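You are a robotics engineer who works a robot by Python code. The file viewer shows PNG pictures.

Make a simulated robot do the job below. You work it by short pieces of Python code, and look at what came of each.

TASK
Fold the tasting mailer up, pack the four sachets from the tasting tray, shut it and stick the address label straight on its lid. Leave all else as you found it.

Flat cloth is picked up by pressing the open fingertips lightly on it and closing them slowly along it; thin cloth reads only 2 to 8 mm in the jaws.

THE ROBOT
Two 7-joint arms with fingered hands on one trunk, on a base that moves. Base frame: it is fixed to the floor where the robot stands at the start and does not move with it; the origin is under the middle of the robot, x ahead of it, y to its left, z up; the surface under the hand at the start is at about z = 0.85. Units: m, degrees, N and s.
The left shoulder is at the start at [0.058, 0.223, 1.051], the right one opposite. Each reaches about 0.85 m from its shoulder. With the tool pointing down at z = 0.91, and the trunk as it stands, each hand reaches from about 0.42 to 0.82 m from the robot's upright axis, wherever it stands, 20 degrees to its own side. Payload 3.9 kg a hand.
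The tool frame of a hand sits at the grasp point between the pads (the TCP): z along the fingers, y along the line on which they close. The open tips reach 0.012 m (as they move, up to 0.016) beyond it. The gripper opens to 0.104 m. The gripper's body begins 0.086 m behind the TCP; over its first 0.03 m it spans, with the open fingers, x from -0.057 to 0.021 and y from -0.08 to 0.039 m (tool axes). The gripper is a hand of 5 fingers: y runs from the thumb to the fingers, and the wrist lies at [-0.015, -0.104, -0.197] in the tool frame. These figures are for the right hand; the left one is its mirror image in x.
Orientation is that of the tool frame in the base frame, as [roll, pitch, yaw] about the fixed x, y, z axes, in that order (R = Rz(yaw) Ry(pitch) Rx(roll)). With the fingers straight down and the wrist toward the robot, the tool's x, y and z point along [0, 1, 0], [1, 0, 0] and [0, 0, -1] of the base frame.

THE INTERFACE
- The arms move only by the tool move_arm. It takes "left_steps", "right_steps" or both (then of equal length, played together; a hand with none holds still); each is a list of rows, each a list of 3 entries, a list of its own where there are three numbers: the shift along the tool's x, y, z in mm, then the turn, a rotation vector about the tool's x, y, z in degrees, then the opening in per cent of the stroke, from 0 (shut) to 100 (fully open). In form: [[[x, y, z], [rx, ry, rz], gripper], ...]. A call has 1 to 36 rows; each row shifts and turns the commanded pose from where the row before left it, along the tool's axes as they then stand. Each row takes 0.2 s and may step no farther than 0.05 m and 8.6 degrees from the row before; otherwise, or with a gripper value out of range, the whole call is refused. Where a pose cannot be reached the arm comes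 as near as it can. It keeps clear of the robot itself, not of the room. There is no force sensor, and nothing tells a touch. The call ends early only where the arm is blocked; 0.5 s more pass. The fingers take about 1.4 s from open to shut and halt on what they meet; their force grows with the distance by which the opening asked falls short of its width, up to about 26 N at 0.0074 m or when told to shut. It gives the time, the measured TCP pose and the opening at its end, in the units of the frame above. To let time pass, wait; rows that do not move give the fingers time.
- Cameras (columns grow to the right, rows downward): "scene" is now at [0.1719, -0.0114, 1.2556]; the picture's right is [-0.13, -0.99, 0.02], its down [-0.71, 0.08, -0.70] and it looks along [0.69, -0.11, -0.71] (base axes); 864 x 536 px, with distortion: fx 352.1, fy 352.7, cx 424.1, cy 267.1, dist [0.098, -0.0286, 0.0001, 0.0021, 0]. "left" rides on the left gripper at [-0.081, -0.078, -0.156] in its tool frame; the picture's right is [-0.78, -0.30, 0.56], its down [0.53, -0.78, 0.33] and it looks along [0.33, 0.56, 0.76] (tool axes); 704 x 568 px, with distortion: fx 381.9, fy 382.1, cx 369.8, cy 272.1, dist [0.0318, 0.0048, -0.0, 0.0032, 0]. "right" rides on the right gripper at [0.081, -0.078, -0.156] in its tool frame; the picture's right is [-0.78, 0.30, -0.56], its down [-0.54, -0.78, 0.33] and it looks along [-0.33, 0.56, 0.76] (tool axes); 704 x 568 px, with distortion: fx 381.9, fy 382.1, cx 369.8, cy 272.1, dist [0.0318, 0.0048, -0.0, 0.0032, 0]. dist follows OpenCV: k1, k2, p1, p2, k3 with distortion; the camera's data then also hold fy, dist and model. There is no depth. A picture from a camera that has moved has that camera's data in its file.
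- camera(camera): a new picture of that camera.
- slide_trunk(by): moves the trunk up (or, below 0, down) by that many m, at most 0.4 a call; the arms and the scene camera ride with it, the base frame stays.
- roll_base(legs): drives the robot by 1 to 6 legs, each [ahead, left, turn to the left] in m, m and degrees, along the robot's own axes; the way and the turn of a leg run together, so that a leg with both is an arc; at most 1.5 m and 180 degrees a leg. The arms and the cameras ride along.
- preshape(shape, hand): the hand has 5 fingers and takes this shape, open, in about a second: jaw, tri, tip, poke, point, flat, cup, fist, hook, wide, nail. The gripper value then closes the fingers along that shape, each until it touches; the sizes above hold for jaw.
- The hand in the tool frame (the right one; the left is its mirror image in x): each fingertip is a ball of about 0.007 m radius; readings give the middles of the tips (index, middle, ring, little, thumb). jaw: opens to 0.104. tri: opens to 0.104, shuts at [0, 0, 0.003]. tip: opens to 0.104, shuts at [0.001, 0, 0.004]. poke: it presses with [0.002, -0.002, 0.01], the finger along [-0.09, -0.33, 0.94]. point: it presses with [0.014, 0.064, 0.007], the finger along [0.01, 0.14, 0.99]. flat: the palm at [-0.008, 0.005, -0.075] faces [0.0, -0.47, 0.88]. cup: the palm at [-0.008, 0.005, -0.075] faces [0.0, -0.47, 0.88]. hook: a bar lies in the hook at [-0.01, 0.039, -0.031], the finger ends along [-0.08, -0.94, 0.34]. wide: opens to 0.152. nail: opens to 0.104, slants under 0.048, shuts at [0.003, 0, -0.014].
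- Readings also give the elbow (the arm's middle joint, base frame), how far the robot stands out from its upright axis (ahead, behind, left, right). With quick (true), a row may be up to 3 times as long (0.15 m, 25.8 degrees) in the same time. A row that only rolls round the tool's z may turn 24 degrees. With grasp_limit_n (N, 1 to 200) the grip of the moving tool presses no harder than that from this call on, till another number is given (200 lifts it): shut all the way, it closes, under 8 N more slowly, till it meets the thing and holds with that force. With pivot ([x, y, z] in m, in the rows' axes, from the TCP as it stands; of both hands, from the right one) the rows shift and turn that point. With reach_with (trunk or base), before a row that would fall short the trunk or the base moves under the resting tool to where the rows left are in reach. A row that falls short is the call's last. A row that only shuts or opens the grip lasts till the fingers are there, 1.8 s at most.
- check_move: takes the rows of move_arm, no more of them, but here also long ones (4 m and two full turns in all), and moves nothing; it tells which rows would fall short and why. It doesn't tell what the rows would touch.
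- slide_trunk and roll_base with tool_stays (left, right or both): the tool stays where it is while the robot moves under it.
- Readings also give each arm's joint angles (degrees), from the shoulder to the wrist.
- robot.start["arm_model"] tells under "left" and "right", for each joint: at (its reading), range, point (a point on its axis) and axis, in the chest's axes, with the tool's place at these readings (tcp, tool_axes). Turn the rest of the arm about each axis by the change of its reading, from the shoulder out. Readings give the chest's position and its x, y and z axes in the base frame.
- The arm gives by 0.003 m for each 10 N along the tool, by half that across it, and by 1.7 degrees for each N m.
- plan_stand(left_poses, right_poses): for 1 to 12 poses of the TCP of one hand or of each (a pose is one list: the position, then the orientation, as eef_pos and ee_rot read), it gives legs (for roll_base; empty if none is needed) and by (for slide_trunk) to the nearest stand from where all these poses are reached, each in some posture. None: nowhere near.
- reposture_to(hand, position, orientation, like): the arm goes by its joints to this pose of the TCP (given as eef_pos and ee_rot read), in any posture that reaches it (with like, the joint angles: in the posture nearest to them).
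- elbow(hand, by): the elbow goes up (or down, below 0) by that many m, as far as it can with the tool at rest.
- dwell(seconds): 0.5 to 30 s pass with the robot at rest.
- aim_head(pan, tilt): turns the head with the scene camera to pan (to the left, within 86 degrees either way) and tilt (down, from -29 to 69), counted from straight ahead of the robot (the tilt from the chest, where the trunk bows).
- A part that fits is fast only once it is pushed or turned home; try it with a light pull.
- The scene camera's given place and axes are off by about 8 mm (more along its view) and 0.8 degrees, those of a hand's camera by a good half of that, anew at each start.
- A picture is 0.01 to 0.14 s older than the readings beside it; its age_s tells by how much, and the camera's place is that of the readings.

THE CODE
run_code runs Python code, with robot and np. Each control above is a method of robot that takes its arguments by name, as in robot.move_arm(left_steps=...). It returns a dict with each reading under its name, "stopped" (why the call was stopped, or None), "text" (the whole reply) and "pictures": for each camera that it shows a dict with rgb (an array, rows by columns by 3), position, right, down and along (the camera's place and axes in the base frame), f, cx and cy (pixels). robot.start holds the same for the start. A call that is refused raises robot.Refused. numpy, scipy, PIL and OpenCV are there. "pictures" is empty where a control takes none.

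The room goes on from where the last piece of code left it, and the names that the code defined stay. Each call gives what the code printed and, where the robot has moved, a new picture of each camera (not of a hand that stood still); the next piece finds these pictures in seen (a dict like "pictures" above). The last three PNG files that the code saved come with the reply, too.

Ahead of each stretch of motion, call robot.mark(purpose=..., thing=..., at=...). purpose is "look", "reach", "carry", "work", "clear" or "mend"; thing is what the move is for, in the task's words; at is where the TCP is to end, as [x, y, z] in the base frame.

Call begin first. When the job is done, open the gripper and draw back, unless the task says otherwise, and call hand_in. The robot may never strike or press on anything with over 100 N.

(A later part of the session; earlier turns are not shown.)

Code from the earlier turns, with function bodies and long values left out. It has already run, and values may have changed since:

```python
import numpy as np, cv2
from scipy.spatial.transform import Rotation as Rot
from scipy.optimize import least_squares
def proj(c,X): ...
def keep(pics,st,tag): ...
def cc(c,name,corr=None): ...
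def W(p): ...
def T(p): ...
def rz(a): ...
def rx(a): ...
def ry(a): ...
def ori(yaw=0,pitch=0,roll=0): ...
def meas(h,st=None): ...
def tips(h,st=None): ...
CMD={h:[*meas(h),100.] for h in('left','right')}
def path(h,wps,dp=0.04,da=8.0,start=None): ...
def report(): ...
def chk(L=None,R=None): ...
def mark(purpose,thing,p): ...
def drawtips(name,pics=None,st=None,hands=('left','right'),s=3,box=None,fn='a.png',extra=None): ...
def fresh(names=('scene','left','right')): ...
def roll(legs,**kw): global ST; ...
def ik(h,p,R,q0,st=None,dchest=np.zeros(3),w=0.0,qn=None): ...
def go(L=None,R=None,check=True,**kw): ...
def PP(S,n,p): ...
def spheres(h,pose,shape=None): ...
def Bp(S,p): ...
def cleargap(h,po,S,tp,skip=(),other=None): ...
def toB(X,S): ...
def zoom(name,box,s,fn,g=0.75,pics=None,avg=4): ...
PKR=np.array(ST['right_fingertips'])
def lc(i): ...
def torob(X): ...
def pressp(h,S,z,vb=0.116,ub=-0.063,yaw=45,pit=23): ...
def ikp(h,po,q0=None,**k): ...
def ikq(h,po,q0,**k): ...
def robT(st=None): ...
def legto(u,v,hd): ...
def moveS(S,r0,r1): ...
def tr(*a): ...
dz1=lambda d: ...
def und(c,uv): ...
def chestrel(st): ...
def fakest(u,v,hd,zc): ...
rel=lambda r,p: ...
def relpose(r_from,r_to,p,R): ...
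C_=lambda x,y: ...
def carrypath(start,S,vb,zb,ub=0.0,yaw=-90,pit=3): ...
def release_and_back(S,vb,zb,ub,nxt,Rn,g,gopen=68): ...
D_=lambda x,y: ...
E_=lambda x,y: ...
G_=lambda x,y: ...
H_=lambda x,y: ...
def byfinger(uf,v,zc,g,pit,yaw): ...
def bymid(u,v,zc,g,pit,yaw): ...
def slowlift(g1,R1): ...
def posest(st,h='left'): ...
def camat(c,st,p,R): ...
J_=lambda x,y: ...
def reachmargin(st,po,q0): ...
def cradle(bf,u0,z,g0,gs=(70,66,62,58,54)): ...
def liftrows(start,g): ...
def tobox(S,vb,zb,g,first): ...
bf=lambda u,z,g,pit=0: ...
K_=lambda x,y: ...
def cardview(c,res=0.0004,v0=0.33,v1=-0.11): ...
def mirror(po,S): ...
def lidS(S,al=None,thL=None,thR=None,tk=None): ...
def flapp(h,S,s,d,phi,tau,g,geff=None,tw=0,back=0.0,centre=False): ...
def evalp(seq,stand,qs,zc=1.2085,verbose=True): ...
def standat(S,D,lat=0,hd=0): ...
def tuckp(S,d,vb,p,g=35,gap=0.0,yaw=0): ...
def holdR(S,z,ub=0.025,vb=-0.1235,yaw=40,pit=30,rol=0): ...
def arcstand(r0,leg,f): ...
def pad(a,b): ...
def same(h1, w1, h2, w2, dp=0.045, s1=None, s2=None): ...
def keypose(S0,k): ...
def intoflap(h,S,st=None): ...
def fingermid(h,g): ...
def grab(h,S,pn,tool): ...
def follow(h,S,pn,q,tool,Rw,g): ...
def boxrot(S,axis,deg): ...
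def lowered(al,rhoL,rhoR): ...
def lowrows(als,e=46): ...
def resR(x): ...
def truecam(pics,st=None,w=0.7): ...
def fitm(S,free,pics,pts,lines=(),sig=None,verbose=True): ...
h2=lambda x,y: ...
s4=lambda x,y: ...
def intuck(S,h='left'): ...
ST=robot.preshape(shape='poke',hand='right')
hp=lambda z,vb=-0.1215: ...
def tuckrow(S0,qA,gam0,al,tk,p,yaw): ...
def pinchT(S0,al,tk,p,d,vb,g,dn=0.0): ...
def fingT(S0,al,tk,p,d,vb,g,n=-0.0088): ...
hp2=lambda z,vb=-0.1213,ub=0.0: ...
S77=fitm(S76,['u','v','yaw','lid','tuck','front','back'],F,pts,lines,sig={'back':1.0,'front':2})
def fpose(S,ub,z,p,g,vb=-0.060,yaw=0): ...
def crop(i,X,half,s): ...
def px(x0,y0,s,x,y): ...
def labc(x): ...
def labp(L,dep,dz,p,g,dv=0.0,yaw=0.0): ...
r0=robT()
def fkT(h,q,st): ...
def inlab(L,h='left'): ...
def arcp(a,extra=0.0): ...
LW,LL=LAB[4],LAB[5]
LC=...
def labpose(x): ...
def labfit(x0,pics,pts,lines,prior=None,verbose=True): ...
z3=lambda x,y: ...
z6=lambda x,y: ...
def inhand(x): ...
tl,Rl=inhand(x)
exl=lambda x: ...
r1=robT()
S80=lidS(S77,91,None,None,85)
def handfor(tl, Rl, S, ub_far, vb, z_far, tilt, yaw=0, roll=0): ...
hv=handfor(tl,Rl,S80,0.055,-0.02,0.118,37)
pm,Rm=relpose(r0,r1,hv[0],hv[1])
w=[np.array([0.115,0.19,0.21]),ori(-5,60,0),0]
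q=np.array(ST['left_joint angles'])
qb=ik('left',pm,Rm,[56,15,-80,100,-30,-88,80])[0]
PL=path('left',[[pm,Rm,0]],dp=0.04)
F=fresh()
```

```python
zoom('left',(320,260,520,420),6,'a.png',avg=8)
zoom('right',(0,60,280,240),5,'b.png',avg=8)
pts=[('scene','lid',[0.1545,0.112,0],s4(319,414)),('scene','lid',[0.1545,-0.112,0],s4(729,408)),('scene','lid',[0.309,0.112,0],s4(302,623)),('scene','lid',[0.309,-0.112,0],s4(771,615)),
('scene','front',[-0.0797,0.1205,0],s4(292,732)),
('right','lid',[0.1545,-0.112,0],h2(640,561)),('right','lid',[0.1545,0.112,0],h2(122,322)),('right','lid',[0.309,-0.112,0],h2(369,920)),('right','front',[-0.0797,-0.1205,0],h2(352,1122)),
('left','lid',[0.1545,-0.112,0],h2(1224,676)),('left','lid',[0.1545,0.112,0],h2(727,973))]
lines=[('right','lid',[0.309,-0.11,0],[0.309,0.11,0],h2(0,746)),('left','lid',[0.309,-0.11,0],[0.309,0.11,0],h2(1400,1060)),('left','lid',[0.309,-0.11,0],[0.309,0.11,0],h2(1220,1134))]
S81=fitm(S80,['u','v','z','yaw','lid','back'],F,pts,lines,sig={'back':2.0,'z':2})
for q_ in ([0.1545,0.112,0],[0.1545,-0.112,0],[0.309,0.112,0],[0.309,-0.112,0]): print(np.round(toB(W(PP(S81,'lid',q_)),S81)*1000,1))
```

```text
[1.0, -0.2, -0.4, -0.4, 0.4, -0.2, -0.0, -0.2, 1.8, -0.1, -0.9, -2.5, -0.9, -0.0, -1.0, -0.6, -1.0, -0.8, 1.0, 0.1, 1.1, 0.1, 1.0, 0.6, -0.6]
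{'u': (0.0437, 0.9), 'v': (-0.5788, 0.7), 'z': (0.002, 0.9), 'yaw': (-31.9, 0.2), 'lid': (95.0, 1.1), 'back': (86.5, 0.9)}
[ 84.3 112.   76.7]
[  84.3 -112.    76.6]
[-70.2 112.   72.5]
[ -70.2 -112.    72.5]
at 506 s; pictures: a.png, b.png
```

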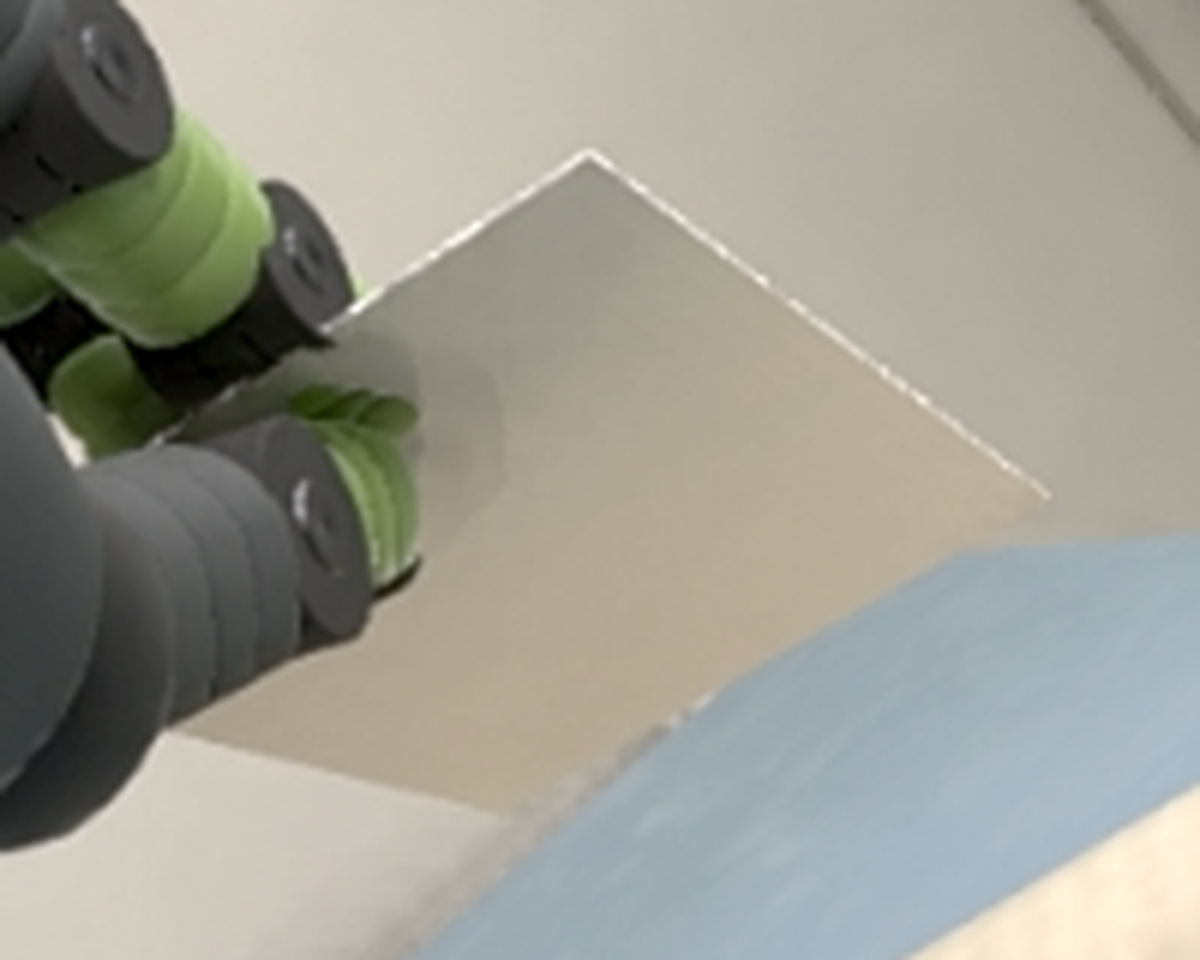

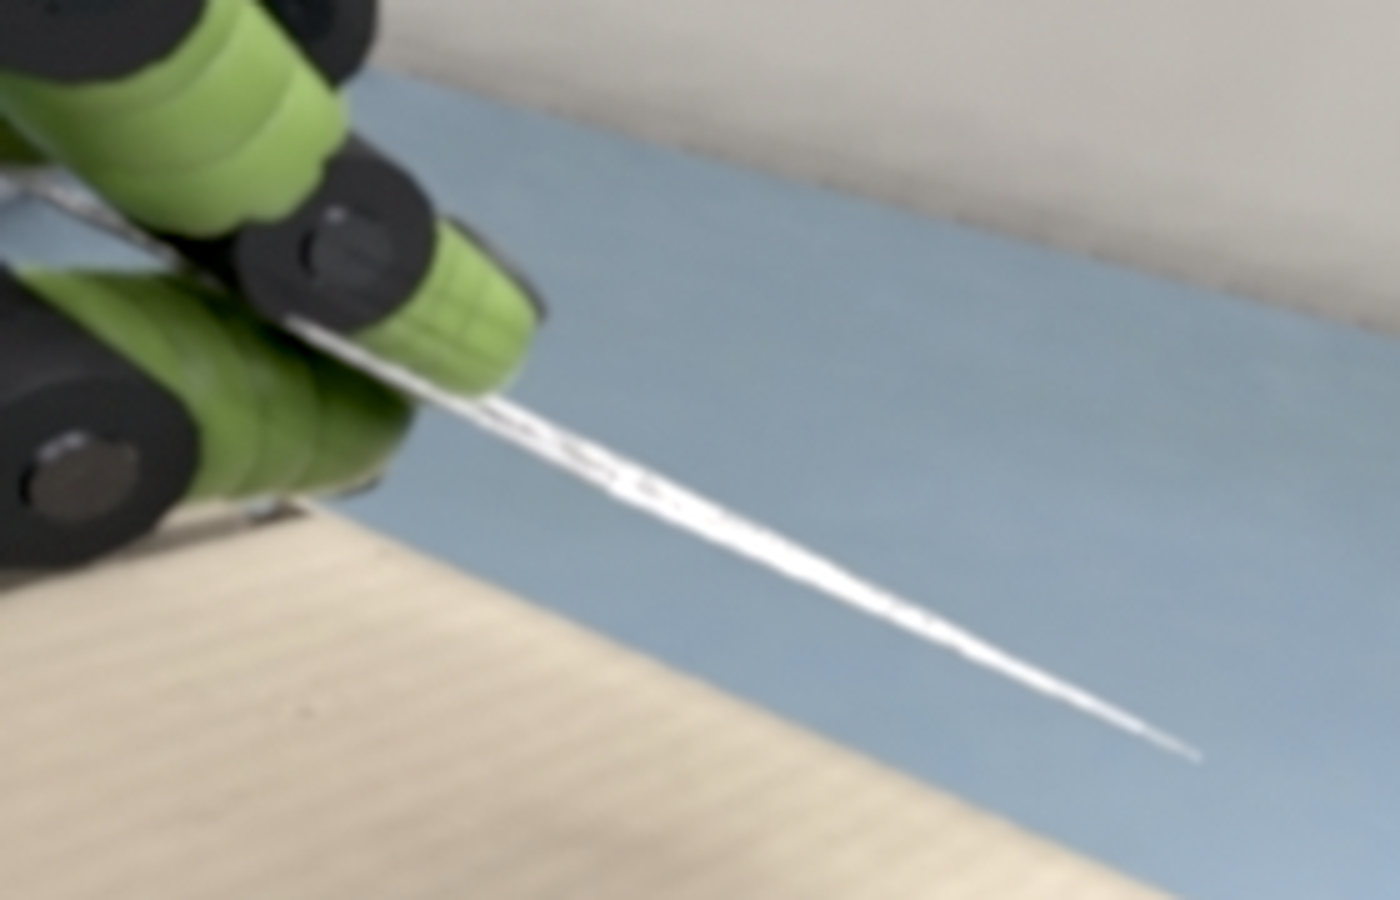

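```python
za=lambda x,y:px(320,260,6,x,y); zb=lambda x,y:px(0,60,5,x,y)
ptsL=[('left','FR',za(589,150)),('left','BR',za(1050,495)),('left','BL',za(515,816))]
linL=[('left','FL','FR',za(350,310)),('left','FL','FR',za(170,430)),('left','FL','BL',za(180,735)),('left','BL','BR',za(900,578)),('left','BL','BR',za(700,697))]
x1=labfit([0.045,-0.6,0.15,-32,33,0],F,ptsL,linL)
x2=labfit(x1,F,ptsL+[('right','BR',zb(1205,760)),('right','FR',zb(290,320))],linL)
for x in (x1,x2):
    tl,Rl=inhand(x); print(np.round(tl*1000,1),np.round(Rl,3).tolist())
    t,R_=labpose(x); print(np.round(((np.array(tips('left'))-t)@R_+[LL/2,0,0])*1000,1).tolist())
    print({k:np.round(toB(W(t+R_@v),S81)*1000,1).tolist() for k,v in LC.items()})
```

```text
[  0.0472  -0.5981   0.1535 -30.6138  32.202    2.8674] [-0.5 -0.5  0.2 -0.4 -0.9 -0.3 -0.1 -0.8  0.5 -0.5 -0.5] sd [2.600e-03 8.000e-04 4.000e-04 3.674e-01 3.893e-01 5.609e-01]
[ 3.45000e-02 -5.91600e-01  1.56400e-01 -3.63340e+01  3.14794e+01
  5.85200e-01] [-20.1   3.    3.9  -4.9   0.8  -1.3  -4.5  -0.5   8.   14.5   6.9   4.6
  -5.    0.8   0.1] sd [6.000e-04 2.000e-04 2.000e-04 2.593e-01 1.987e-01 4.283e-01]
[ 3.7 -1.4 51.2] [[0.022, 0.998, 0.055], [-0.028, -0.054, 0.998], [0.999, -0.023, 0.027]]
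[[10.1, -8.2, 2.2], [9.5, 8.6, 3.8], [6.1, 26.2, 4.5], [-4.2, 40.0, 3.3], [8.9, -3.0, -6.6]]
{'FL': [-35.6, 22.8, 185.9], 'FR': [-36.0, -53.9, 182.7], 'BL': [62.2, 24.9, 124.3], 'BR': [61.8, -51.8, 121.1]}
[ 2.  -6.1 37.5] [[-0.062, 0.997, 0.042], [-0.009, -0.043, 0.999], [0.998, 0.061, 0.012]]
[[24.6, -9.8, 7.9], [22.5, 6.8, 9.3], [17.8, 24.2, 9.8], [6.3, 37.0, 8.7], [22.8, -4.8, -1.0]]
{'FL': [-47.1, 26.4, 186.9], 'FR': [-53.5, -50.1, 186.3], 'BL': [51.2, 18.7, 126.6], 'BR': [44.8, -57.8, 125.9]}
at 506 s; pictures: none, as the robot has not moved
```

```python
drawtips('right',pics=F,s=5,box=(0,60,280,240),fn='b.png',hands=('left',),extra=exl(x1))
tl,Rl=inhand(x1)
pinch_d=0.0095
# hand pose while the label pivots about its far edge; hand keeps its orientation
def layp(S,Rh,tilt,ub_far,vb,zf,g=0,rr=None):
    RL=rz(S['yaw'])@ry(tilt); far=Bp(S,[ub_far,vb,zf]); pin=far-RL@np.array([LL-pinch_d,0,0])
    tp=tl+Rl@np.array([-LL/2+pinch_d,0,0]); return [pin-Rh@tp,Rh,g]
Rh=handfor(tl,Rl,S81,0.065,-0.02,0.08,32)[1]; print(np.round(Rh,3), np.round(np.degrees(np.arcsin(-Rh[2,2])),1))
for tilt in (32,20,14,12,10,8):
    po=layp(S81,Rh,tilt,0.0645,-0.02,0.0765)
    print(tilt,np.round(toB(W(po[0]),S81)*1000,1),cleargap('left',po,S81,ST['left_fingertips']),'wrist',np.round(po[0]+po[1]@[0.015,-0.104,-0.197],3))
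Lo=[spheres('left',layp(S81,Rh,tl_,0.0645,-0.02,0.0765),ST['left_fingertips']) for tl_ in (32,12)]
qR=ST['right_joint angles']; out=[]
for yaw in (0,15,30,45):
  for pit in (10,20,30,40):
    for rol in (0,15,30,40):
        po=holdR(S81,0.086,0.05,-0.02,yaw,pit,rol); r_=ikq('right',po,qR)
        cg=min(cleargap('right',po,S81,PKR,skip=(('index3','lid'),),other=o) for o in Lo)
        X,rr,nn=spheres('right',po,PKR); dm=min((np.linalg.norm(X[:,None]-o[0][None],axis=2)-rr[:,None]-o[1][None]).min() for o in Lo)
        if r_[1]<1 and r_[0][3]>25: out.append((round(dm*1000),yaw,pit,rol,cg,np.round(r_[0]).tolist()))
for o in sorted(out,reverse=True)[:16]: print(o)
```

```text
[[ 0.567  0.4    0.72 ]
 [ 0.823 -0.312 -0.475]
 [ 0.035  0.862 -0.506]] 30.4
32 [-28.1 -22.6 134.2] (43, 'thumb3|lid') wrist [-0.167 -0.445  0.145]
20 [-37.8 -22.6 114.2] (24, 'thumb3|lid') wrist [-0.175 -0.44   0.125]
14 [-41.1 -22.6 103.6] (13, 'thumb3|lid') wrist [-0.178 -0.438  0.114]
12 [-41.9 -22.6 100. ] (9, 'thumb3|lid') wrist [-0.179 -0.438  0.111]
10 [-42.6 -22.6  96.4] (6, 'thumb3|lid') wrist [-0.179 -0.437  0.107]
8 [-43.2 -22.6  92.7] (2, 'thumb3|lid') wrist [-0.18  -0.437  0.103]
(48, 45, 40, 15, (8, 'thumb2|lid'), [73.0, 17.0, -91.0, 36.0, -2.0, 38.0, 88.0])
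(48, 30, 40, 30, (6, 'thumb2|lid'), [68.0, 18.0, -83.0, 38.0, -4.0, 35.0, 95.0])
(44, 30, 30, 30, (11, 'thumb2|lid'), [61.0, 13.0, -47.0, 38.0, 114.0, -42.0, -49.0])
(42, 30, 20, 30, (13, 'index2|lid'), [71.0, 13.0, -67.0, 33.0, 123.0, -43.0, -40.0])
(41, 45, 30, 15, (13, 'thumb2|lid'), [84.0, 14.0, -117.0, 36.0, 14.0, 37.0, 95.0])
(40, 15, 40, 40, (4, 'thumb1|lid'), [66.0, 22.0, -85.0, 48.0, 19.0, 24.0, 82.0])
(38, 15, 10, 40, (10, 'ring1|lid'), [73.0, 17.0, -78.0, 40.0, 123.0, -35.0, -13.0])
(37, 15, 20, 40, (10, 'little2|lid'), [83.0, 19.0, -116.0, 47.0, 19.0, 22.0, 117.0])
(36, 45, 20, 15, (14, 'index2|lid'), [75.0, 10.0, -73.0, 29.0, 124.0, -47.0, -52.0])
(36, 15, 30, 40, (9, 'little2|lid'), [74.0, 22.0, -98.0, 49.0, 16.0, 20.0, 100.0])
(29, 15, 10, 30, (12, 'index2|lid'), [78.0, 19.0, -89.0, 49.0, 109.0, -28.0, 4.0])
(23, 30, 10, 15, (12, 'index2|lid'), [78.0, 14.0, -81.0, 43.0, 99.0, -39.0, -11.0])
(23, 0, 10, 40, (10, 'ring1|lid'), [68.0, 22.0, -74.0, 60.0, 74.0, -25.0, 40.0])
(18, 45, 40, 0, (8, 'thumb2|lid'), [72.0, 25.0, -90.0, 59.0, 3.0, 11.0, 73.0])
(16, 15, 10, 15, (12, 'index2|lid'), [73.0, 17.0, -74.0, 56.0, 64.0, -40.0, 27.0])
(16, 0, 10, 30, (12, 'index2|lid'), [72.0, 22.0, -79.0, 62.0, 58.0, -32.0, 55.0])
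at 506 s; pictures: b.png
```

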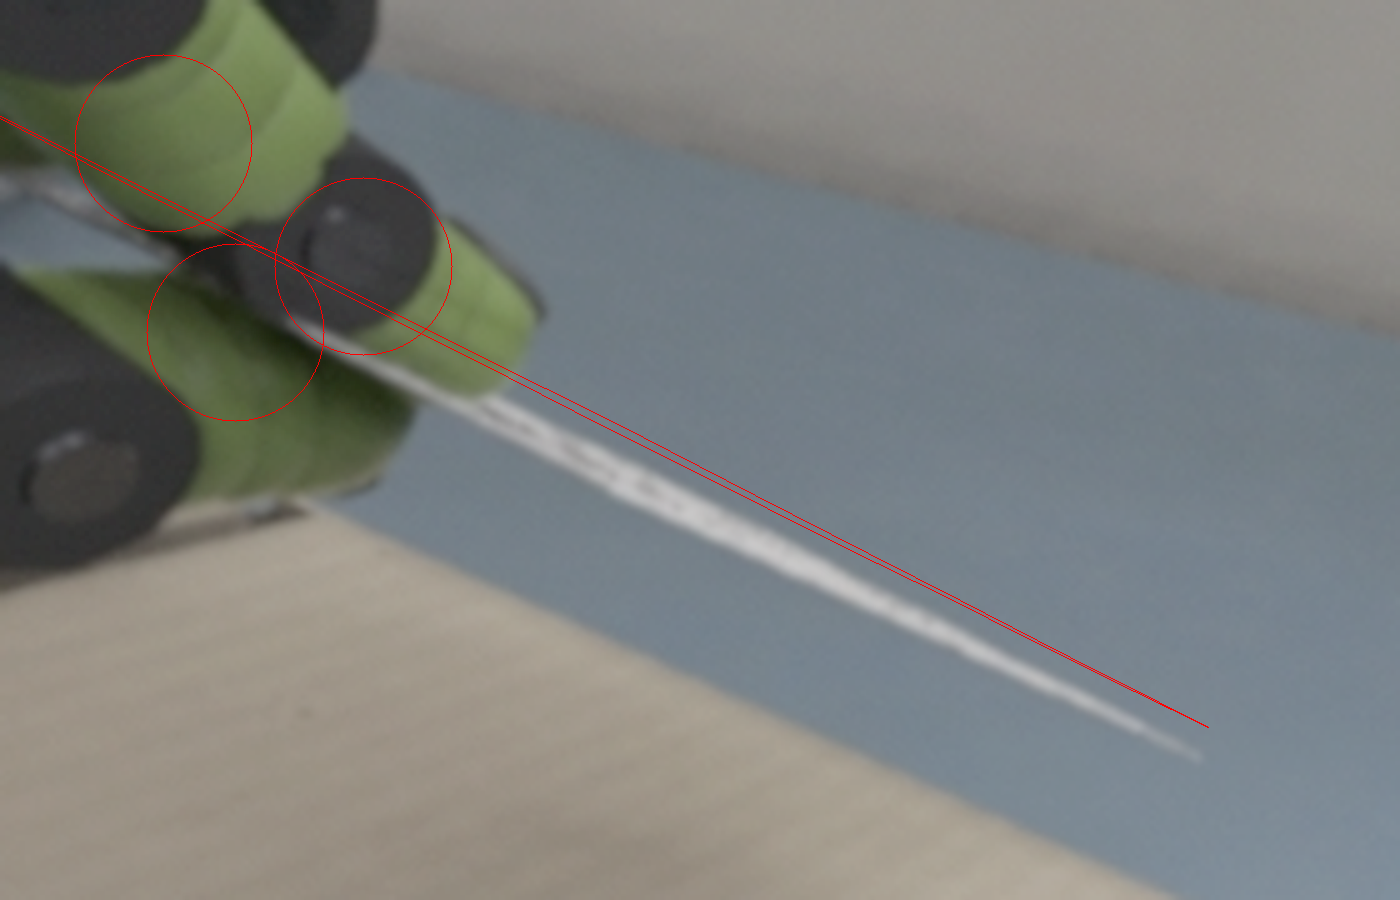

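```python
UF,VB=0.0645,-0.02
hl=layp(S81,Rh,32,UF,VB,0.0765+0.008)
pinR=lambda z,ub=0.05,vb=VB: holdR(S81,z,ub,vb,12,20,32)
hr=pinR(0.118,0.056,-0.085)
R_=path('right',[hr],dp=0.03); chk(R=R_+path('right',[pinR(0.1),pinR(0.08)],start=R_[-1]))
print(cleargap('right',hr,S81,PKR,other=spheres('left',hl,ST['left_fingertips'])),cleargap('right',pinR(0.084),S81,PKR,skip=(('index3','lid'),),other=spheres('left',layp(S81,Rh,12,UF,VB,0.0765),ST['left_fingertips'])))
```

```text
every row is in reach
right fingertips at the last pose, as now bent (base frame): [[0.395, -0.609, 0.931], [0.361, -0.627, 0.964], [0.347, -0.64, 0.961], [0.337, -0.649, 0.96], [0.37, -0.615, 0.966]]
(32, 'index3|lid') (11, 'index2|lid')
at 506 s; pictures: scene
```

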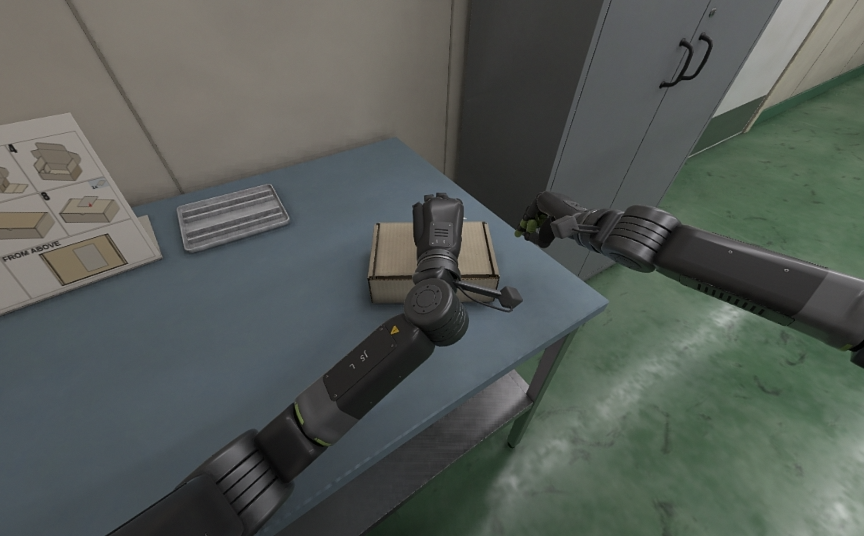

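```python
n=max(len(R_),5)
L_=path('left',[hl+[n-1],hl+[1]]); R_=path('right',[hr+[len(L_)]],dp=0.035); print(len(L_),len(R_))
def gap2(pl,pr):
    a=spheres('left',pl,ST['left_fingertips']); b=spheres('right',pr,PKR); return round(1000*(np.linalg.norm(a[0][:,None]-b[0][None],axis=2)-a[1][:,None]-b[1][None]).min())
gs=[gap2(a,b) for a,b in zip(L_,R_)]; print(gs); assert min(gs)>15
mark('carry','address label',hl[0])
ST=robot.elbow(hand='left',by=0.08); print(ST['stopped'],np.round(T(np.array(ST['left_elbow'])),3))
r=go(L=L_,R=R_)
F=fresh(); keep(F,ST,'label_hover')
zoom('left',(300,200,704,500),4,'a.png',avg=8)
zoom('right',(0,0,704,568),2,'b.png',avg=6)
zoom('scene',(300,120,570,350),4,'c.png',avg=6)
```

```text
5 5
[69, 83, 88, 82, 78]
None [-0.09  -0.146  0.174]
t 508.6
left jaw p [ 0.007  -0.5816  0.1428] err mm [-1.   1.6  0.6] rot [-0.1 -0.1  0.1] w 0.0001 elbow [-0.1  -0.14  0.16] q [51.9, 11.7, -77.4, 88.8, -44.8, -70.6, 88.6]
   tips tool [[-6.8, 2.8, 3.7], [11.4, 3.3, 2.8], [27.0, 2.1, -2.1], [42.5, 1.5, -11.6], [-0.7, -6.5, 2.2]]
   tips bench [[6.9, -589.8, 143.1], [16.8, -574.6, 144.6], [21.6, -559.0, 146.6], [23.4, -541.6, 151.4], [5.5, -581.1, 136.1]]
right poke p [ 0.045  -0.6834  0.1204] err mm [0.1 0.7 1.6] rot [ 0.3  0.2 -0. ] w 0.0001 elbow [-0.43 -0.7   0.28] q [75.6, 30.8, -83.5, 59.7, 112.3, -21.5, -3.3]
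   tips tool [[2.5, -2.6, 1.5], [-8.6, -3.6, -46.6], [-25.1, -7.0, -54.8], [-36.8, -9.7, -62.5], [5.9, -4.4, -41.2]]
   tips bench [[43.7, -679.8, 119.6], [19.9, -708.4, 152.0], [11.3, -724.8, 149.2], [4.1, -737.1, 148.5], [23.3, -693.6, 154.7]]
at 509 s; pictures: scene, right, left, a.png, b.png, c.png
```

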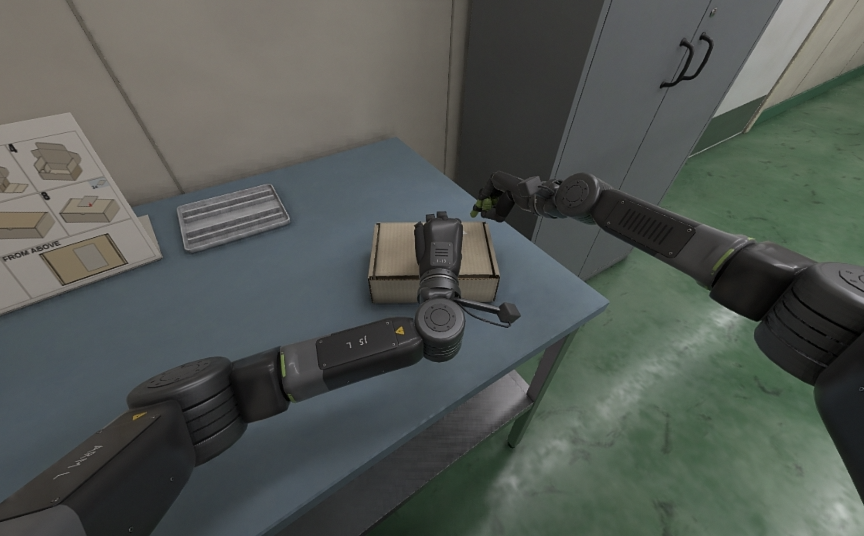

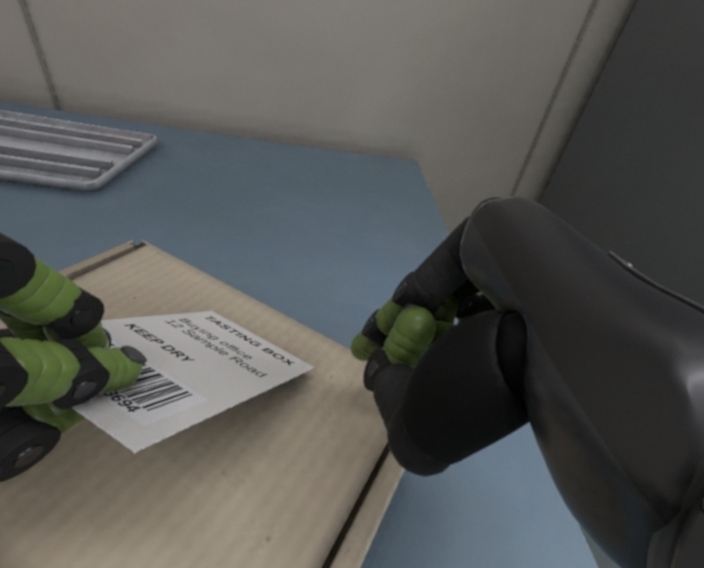

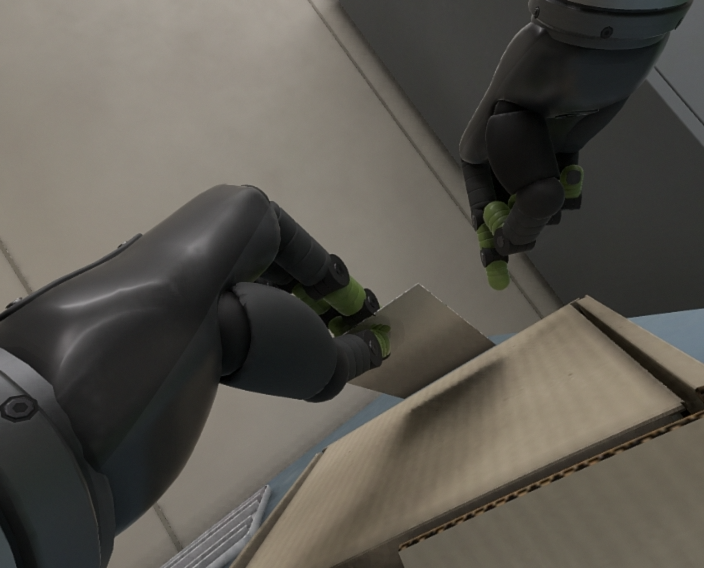

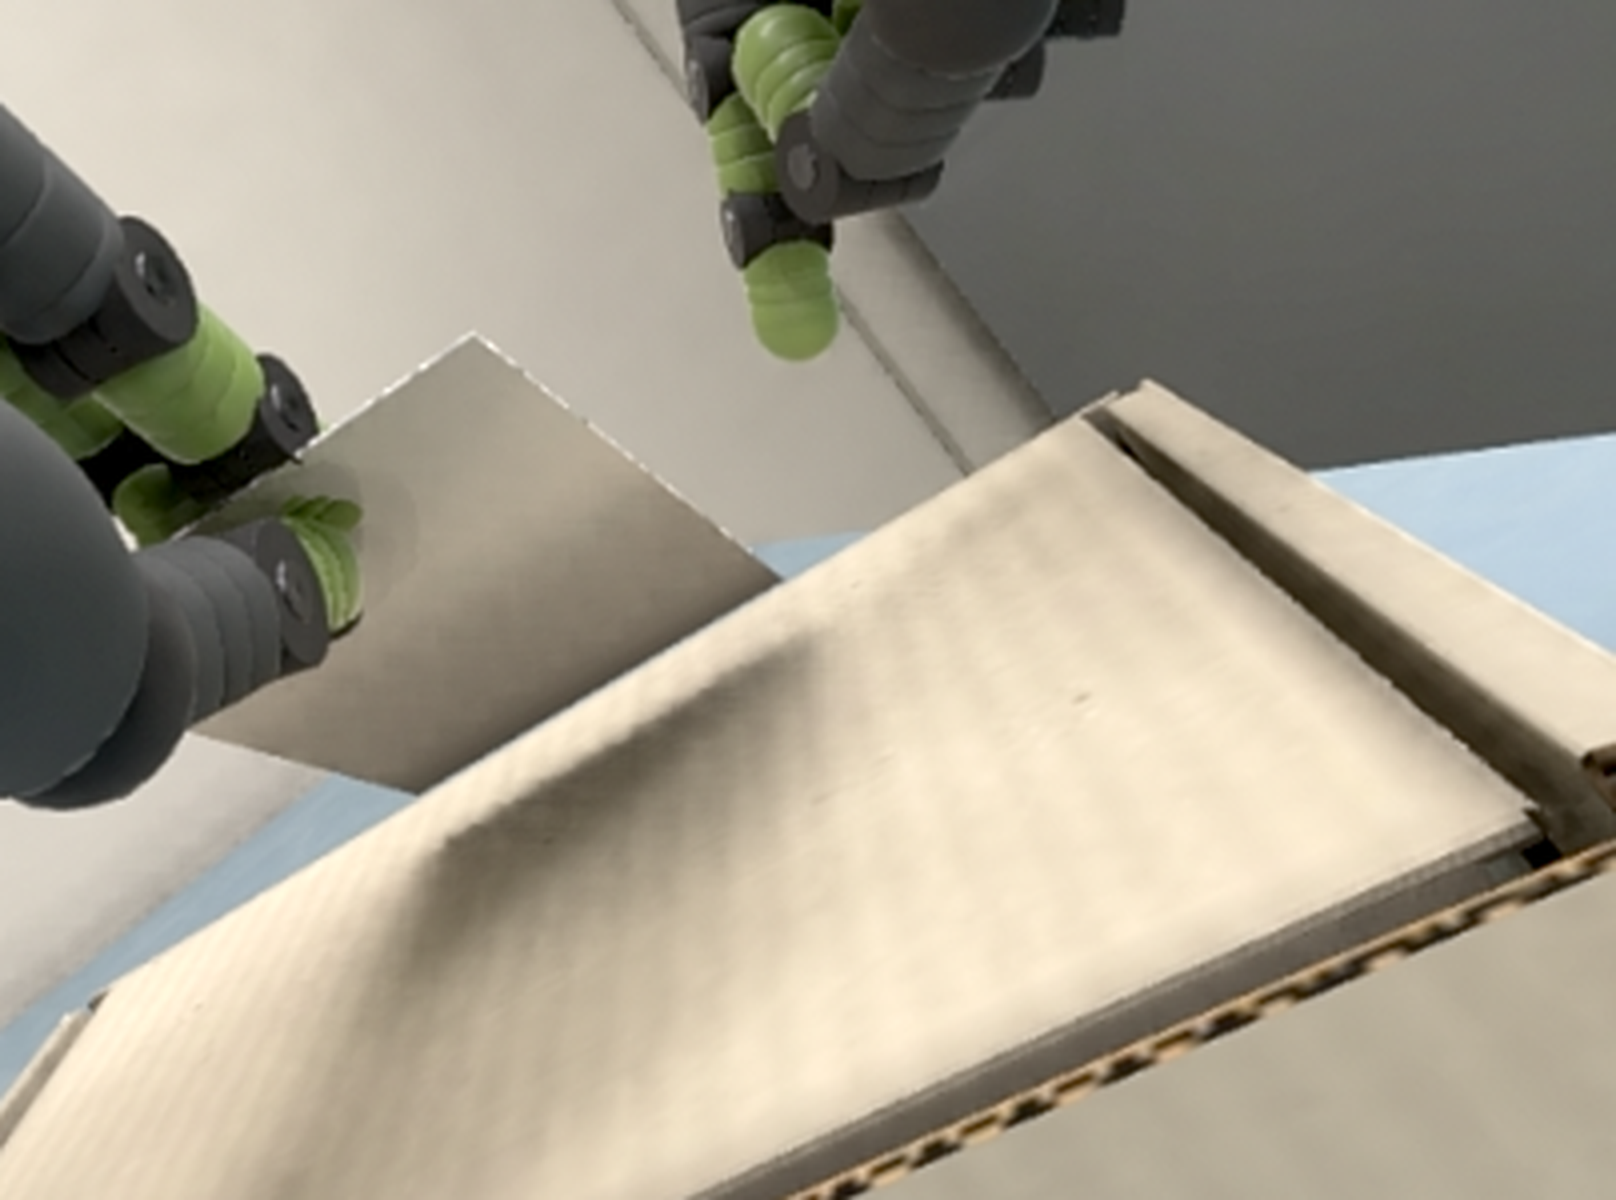

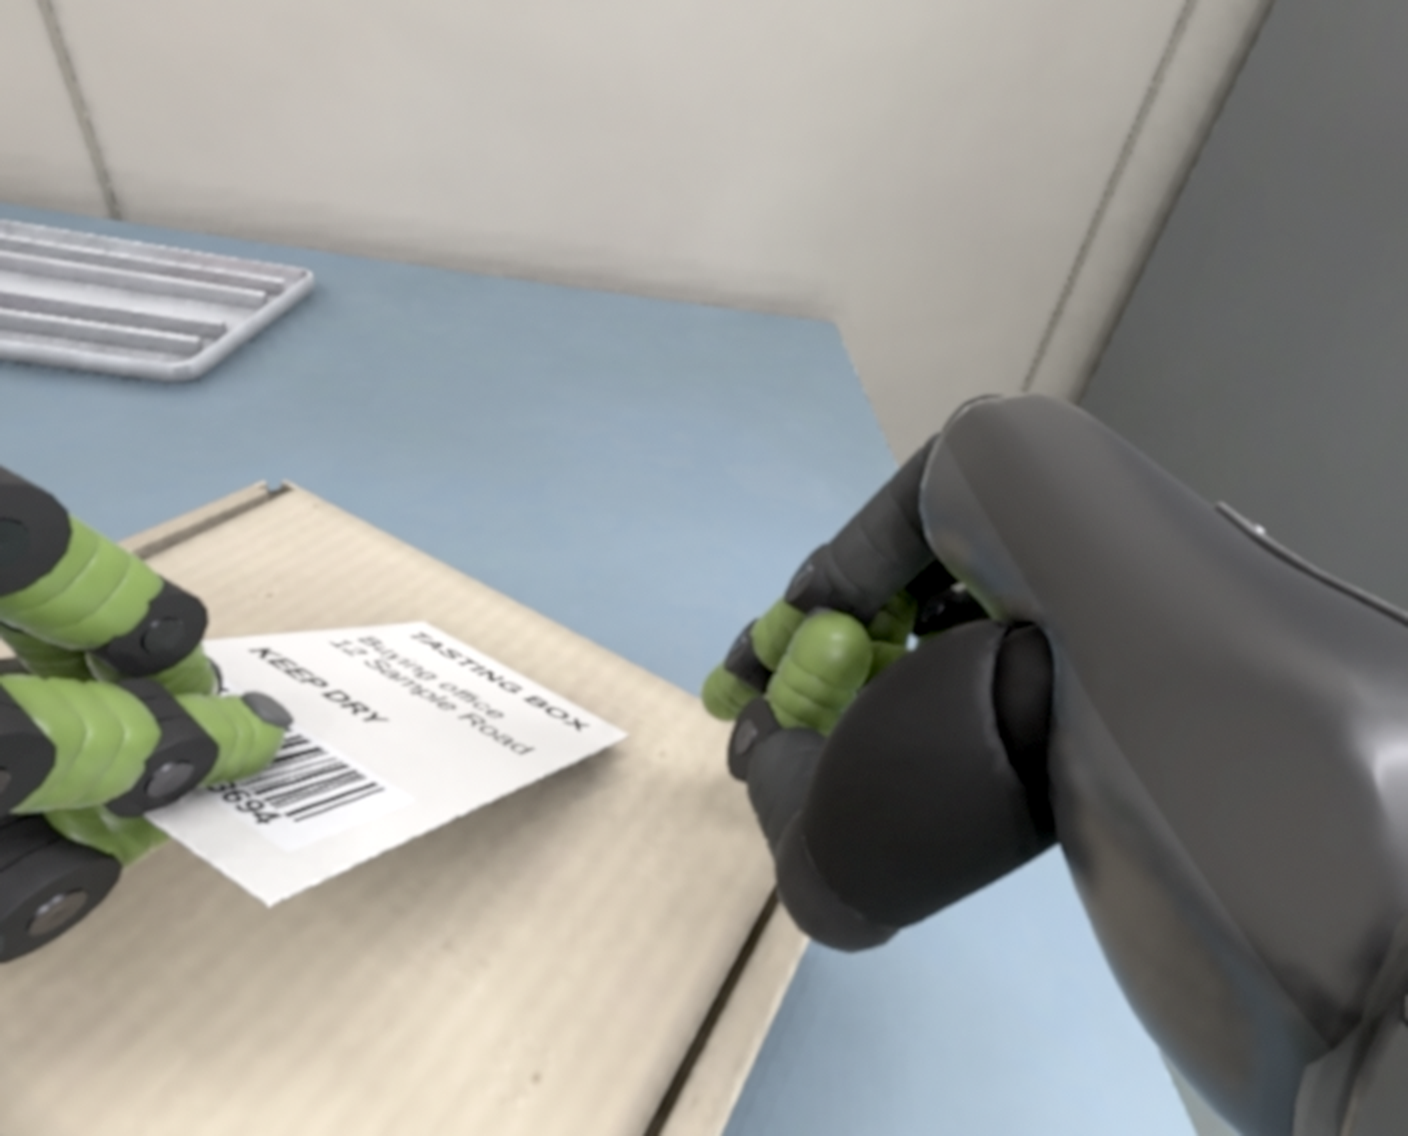

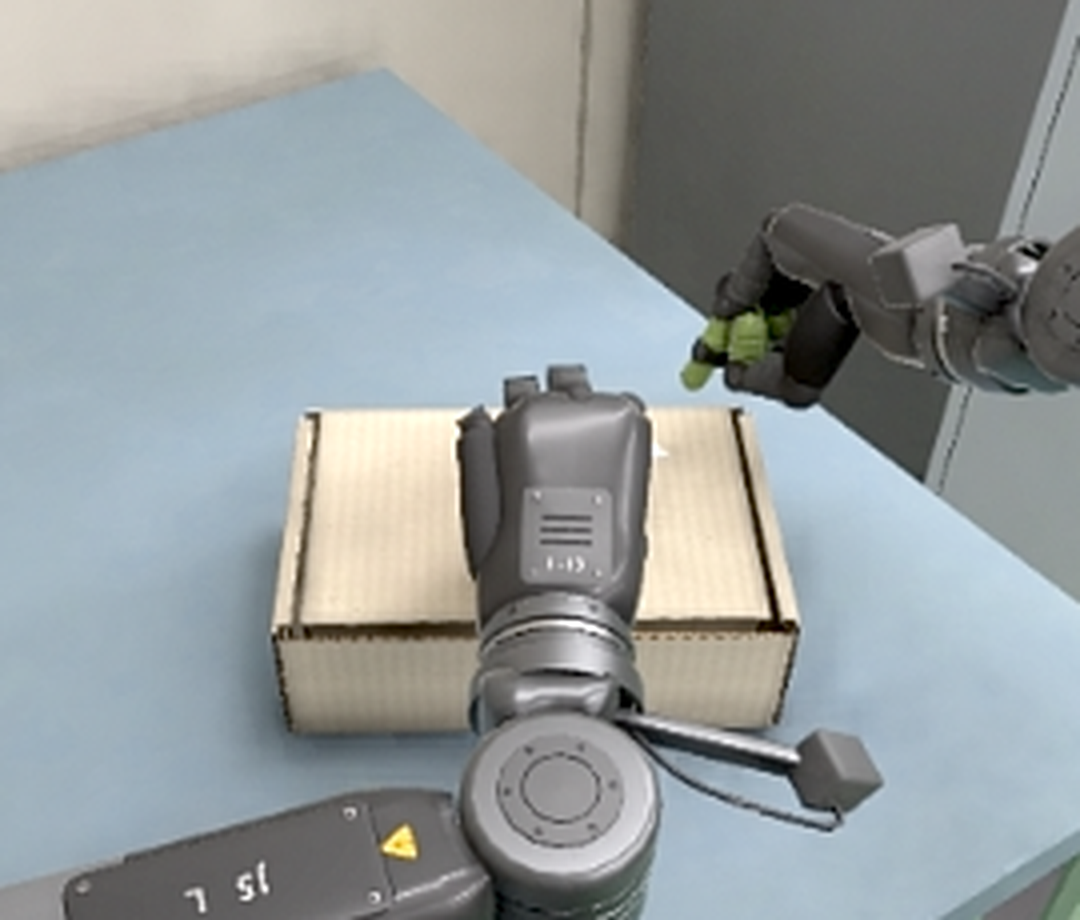

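```python
def camadj(c,d):
    c2=dict(c); Rr=Rot.from_rotvec(np.radians(d[3:6])).as_matrix()
    c2['position']=np.array(c['position'])+d[:3]*1e-3
    for k in('right','down','along'): c2[k]=Rr@np.array(c[k])
    return c2
LIDC={'bl':[0.1545,0.112,0],'br':[0.1545,-0.112,0],'fl':[0.309,0.112,0],'fr':[0.309,-0.112,0]}
def bundle(S,x0,pics,pts,lines,prior=None):
    names=sorted({p[0] for p in pts}|{l[0] for l in lines}); cams={n:cc(pics[n],n) for n in names}
    def P3(k,x):
        if k in LC: t,R_=labpose(x); return Bp(S,t+R_@LC[k])
        return PP(S,'lid',LIDC[k])
    def res(y):
        x=y[:6]; cs={n:camadj(cams[n],y[6+6*i:12+6*i]) for i,n in enumerate(names)}; r=[]
        for n,k,uv in pts: r+=list((proj(cs[n],W(P3(k,x)))[0]-uv)/0.7)
        for n,ka,kb,uv in lines:
            U2=proj(cs[n],W(np.linspace(P3(ka,x),P3(kb,x),31))); U2=U2[np.abs(U2).max(1)<3000]; i=min(np.linalg.norm(U2-uv,axis=1).argmin(),len(U2)-2); d=U2[i+1]-U2[i]; d/=np.linalg.norm(d); w=np.array(uv)-U2[i]; r.append((d[0]*w[1]-d[1]*w[0])/0.6)
        for i in range(len(names)): r+=list(y[6+6*i:12+6*i]/[2.5,2.5,2.5,.5,.5,.5])
        if prior: r+=prior(x)
        return np.array(r)
    s=least_squares(res,np.r_[x0,np.zeros(6*len(names))],x_scale=np.r_[[.001,.001,.001,1,1,1],np.ones(6*len(names))],loss='soft_l1',f_scale=2)
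    sd=np.sqrt(np.diag(np.linalg.pinv(s.jac.T@s.jac)))[:6]
    print('label',np.round(s.x[:6],4).tolist(),'sd',np.round(sd,4).tolist()); print(np.round(s.fun[:len(s.fun)-6*len(names)],1).tolist())
    for i,n in enumerate(names): print(n,np.round(s.x[6+6*i:12+6*i],1))
    t,R_=labpose(s.x[:6]); print({k:np.round((t+R_@v)*1000,1).tolist() for k,v in LC.items()})
    return s.x[:6]
zl=lambda x,y:px(300,200,4,x,y)
pts=[('left','FR',zl(473,332)),('left','BR',zl(787,580)),('left','BL',zl(418,797)),('left','br',zl(1085,414)),('left','fr',zl(1533,812)),('left','bl',zl(108,990)),
('right','BL',h2(424,621)),('right','BR',h2(629,735)),('right','FR',h2(270,905)),('right','bl',h2(288,482)),
('scene','BR',s4(668,455)),('scene','bl',s4(319,414)),('scene','br',s4(729,408)),('scene','fl',s4(302,623)),('scene','fr',s4(771,615))]
lines=[('left','FL','FR',zl(320,435)),('left','FL','BL',zl(195,735)),('left','bl','br',zl(900,513)),('left','bl','br',zl(300,868)),('left','fl','fr',zl(900,1090)),
('right','FL','BL',h2(210,639)),('right','FL','FR',h2(160,830)),('right','bl','br',h2(500,590)),('right','bl','br',h2(690,688)),('right','br','fr',h2(770,895)),('right','br','fr',h2(648,1125))]
xb=bundle(S81,[0.015,-0.02,0.115,0,32,0],F,pts,lines)
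print(np.round(toB(W(np.array(tips('left'))),S81)*1000,1).tolist(), np.round(toB(W(np.array(tips('right'))),S81)*1000,1)[0])
```

```text
Traceback (most recent call last):
  File "code332", line 32, in <module>
    xb=bundle(S81,[0.015,-0.02,0.115,0,32,0],F,pts,lines)
  File "code332", line 20, in bundle
    s=least_squares(res,np.r_[x0,np.zeros(6*len(names))],x_scale=np.r_[[.001,.001,.001,1,1,1],np.ones(6*len(names))],loss='soft_l1',f_scale=2)
  File "code332", line 16, in res
    U2=proj(cs[n],W(np.linspace(P3(ka,x),P3(kb,x),31))); U2=U2[np.abs(U2).max(1)<3000]; i=min(np.linalg.norm(U2-uv,axis=1).argmin(),len(U2)-2); d=U2[i+1]-U2[i]; d/=np.linalg.norm(d); w=np.array(uv)-U2[i]; r.append((d[0]*w[1]-d[1]*w[0])/0.6)
                                                                                              ~~~~~~~~~~~~~~~~~~~~~~~~~~~~~~~~~~~^^
ValueError: attempt to get argmin of an empty sequence
at 509 s; pictures: none, as the robot has not moved
```

```python
t,R_=labpose([0.015,-0.02,0.115,0,32,0])
for n in('left','right'):
    c_=cc(F[n],n); print(n,[np.round(proj(c_,W(Bp(S81,t+R_@v)))[0]).tolist() for v in LC.values()],[np.round(proj(c_,W(PP(S81,'lid',v)))[0]).tolist() for v in LIDC.values()])
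```

```text
left [[299.0, 369.0], [421.0, 285.0], [406.0, 396.0], [497.0, 343.0]] [[328.0, 447.0], [572.0, 305.0], [199.0, 636.0], [694.0, 401.0]]
right [[-22.0, 319.0], [144.0, 434.0], [219.0, 302.0], [322.0, 357.0]] [[145.0, 244.0], [417.0, 386.0], [-197.0, 401.0], [203.0, 811.0]]
at 509 s; pictures: none, as the robot has not moved
```

```python
def bundle(S,x0,pics,pts,lines,prior=None):
    names=sorted({p[0] for p in pts}|{l[0] for l in lines}); cams={n:cc(pics[n],n) for n in names}; x0=np.array(x0,float); sc=np.array([.001,.001,.001,1,1,1])
    def P3(k,x):
        if k in LC: t,R_=labpose(x); return Bp(S,t+R_@LC[k])
        return PP(S,'lid',LIDC[k])
    def res(y):
        x=x0+y[:6]*sc; cs={n:camadj(cams[n],y[6+6*i:12+6*i]) for i,n in enumerate(names)}; r=[]
        for n,k,uv in pts: r+=list((proj(cs[n],W(P3(k,x)))[0]-uv)/0.7)
        for n,ka,kb,uv in lines:
            U2=proj(cs[n],W(np.linspace(P3(ka,x),P3(kb,x),31))); U2=U2[np.abs(U2).max(1)<3000]
            if len(U2)<2: r.append(1e3); continue
            i=min(np.linalg.norm(U2-uv,axis=1).argmin(),len(U2)-2); d=U2[i+1]-U2[i]; d/=np.linalg.norm(d); w=np.array(uv)-U2[i]; r.append((d[0]*w[1]-d[1]*w[0])/0.6)
        for i in range(len(names)): r+=list(y[6+6*i:12+6*i]/[2.5,2.5,2.5,.5,.5,.5])
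        if prior: r+=prior(x)
        return np.array(r)
    s=least_squares(res,np.zeros(6+6*len(names))); s=least_squares(res,s.x,loss='soft_l1',f_scale=2)
    sd=np.sqrt(np.diag(np.linalg.pinv(s.jac.T@s.jac)))[:6]; x=x0+s.x[:6]*sc
    print('label',np.round(x,4).tolist(),'sd',np.round(sd,1).tolist()); print(np.round(s.fun[:len(s.fun)-6*len(names)],1).tolist())
    for i,n in enumerate(names): print(n,np.round(s.x[6+6*i:12+6*i],1))
    t,R_=labpose(x); print({k:np.round((t+R_@v)*1000,1).tolist() for k,v in LC.items()})
    return x
xb=bundle(S81,[0.015,-0.02,0.115,0,32,0],F,pts,lines)
print(np.round(toB(W(np.array(tips('left'))),S81)*1000,1).tolist(), np.round(toB(W(np.array(tips('right'))),S81)*1000,1)[0])
```

```text
label [0.0069, -0.0226, 0.1146, 0.5194, 33.4013, 0.1589] sd [0.7, 0.4, 0.4, 0.3, 0.3, 0.3]
[-0.0, -1.0, 2.3, 1.0, 0.5, 1.4, -3.9, 0.2, 0.0, -0.7, 0.2, -3.6, -0.6, -0.5, 3.2, -0.9, -0.4, 1.2, 1.0, 1.1, -9.5, -6.9, 1.6, 0.2, -0.1, 0.5, 0.5, 0.3, 0.3, 0.9, 0.3, -1.5, -0.6, 0.8, -0.4, 1.3, 0.4, -0.8, -0.7, -3.0, 0.9]
left [-2.8 -2.   0.1  0.3  0.3  0.4]
right [-1.2  2.4  0.6 -0.1  0.3 -0.4]
scene [ 0.2 -0.5 -0.8 -0.2  0.1  0.1]
{'FL': [-41.6, 15.3, 146.5], 'FR': [-41.1, -61.4, 146.3], 'BL': [54.9, 16.2, 82.8], 'BR': [55.5, -60.5, 82.7]}
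[[-25.5, -28.8, 143.1], [-25.2, -10.6, 144.6], [-29.2, 5.2, 146.6], [-37.0, 20.9, 151.4], [-31.2, -22.1, 136.1]] [ 53.3 -85.8 119.6]
at 509 s; pictures: none, as the robot has not moved
```

```python
cL=CMD['left']; t,R_=labpose(xb); rr=LL-0.0145
P0=Bp(S81,t+R_@np.array([LL/2-rr,0,0])); Rn=rz(-0.5)@cL[1]; tpL=cL[1].T@(P0-cL[0])
def lay2(tilt,dz=0.0,g=0,du=0.0,uf=0.063):
    P=Bp(S81,[uf-rr*np.cos(np.radians(tilt))+du,-0.020,0.0762+dz+rr*np.sin(np.radians(tilt))]); return [P-Rn@tpL,Rn,g]
wl=[lay2(33.4,0.004)+[2],lay2(33.4)+[1],lay2(28)+[1],lay2(22)+[1],lay2(16)+[1],lay2(11)+[2]]
L_=path('left',wl); R_=path('right',[[CMD['right'][0],CMD['right'][1],0,2],pinR(0.100,0.05,-0.022)+[len(L_)-2]])
print(len(L_),len(R_),[gap2(a,b) for a,b in zip(L_,R_)],cleargap('left',L_[-1],S81,ST['left_fingertips']))
assert min(gap2(a,b) for a,b in zip(L_,R_))>15
mark('carry','address label',L_[-1][0])
r=go(L=L_,R=R_)
F=fresh(); keep(F,ST,'label_down')
zoom('left',(300,200,704,500),4,'a.png',avg=8)
zoom('right',(0,0,704,568),2,'b.png',avg=6)
zoom('scene',(300,120,570,350),4,'c.png',avg=6)
```

```text
8 8 [76, 75, 65, 60, 55, 51, 43, 37] (8, 'thumb3|lid')
t 511.2
left jaw p [ 0.0044 -0.5766  0.0987] err mm [ 0.9  0.3 -0.6] rot [-0.2 -0.   0.1] w 0.0001 elbow [-0.11 -0.14  0.14] q [48.2, 11.6, -78.9, 84.8, -50.2, -68.8, 93.9]
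   tips tool [[-6.9, 3.3, 4.0], [11.2, 2.6, 2.0], [27.6, 1.1, -0.6], [42.5, 1.5, -11.6], [-1.7, -8.2, 3.2]]
   tips bench [[4.6, -585.2, 99.3], [13.4, -569.3, 100.3], [20.3, -554.1, 101.0], [21.2, -536.8, 107.4], [2.5, -577.0, 89.9]]
right poke p [ 0.0736 -0.6275  0.1018] err mm [ 0.5 -0.1  1. ] rot [0.2 0.  0.1] w 0.0001 elbow [-0.41 -0.68  0.29] q [79.3, 25.1, -95.4, 60.9, 106.4, -12.2, 11.0]
   tips tool [[2.5, -2.6, 1.5], [-8.6, -3.6, -46.6], [-25.1, -7.0, -54.8], [-36.8, -9.7, -62.5], [5.9, -4.4, -41.2]]
   tips bench [[72.3, -624.0, 101.0], [48.5, -652.5, 133.5], [39.8, -668.8, 130.6], [32.6, -681.1, 130.0], [51.9, -637.6, 136.1]]
at 511 s; pictures: scene, right, left, a.png, b.png, c.png
```

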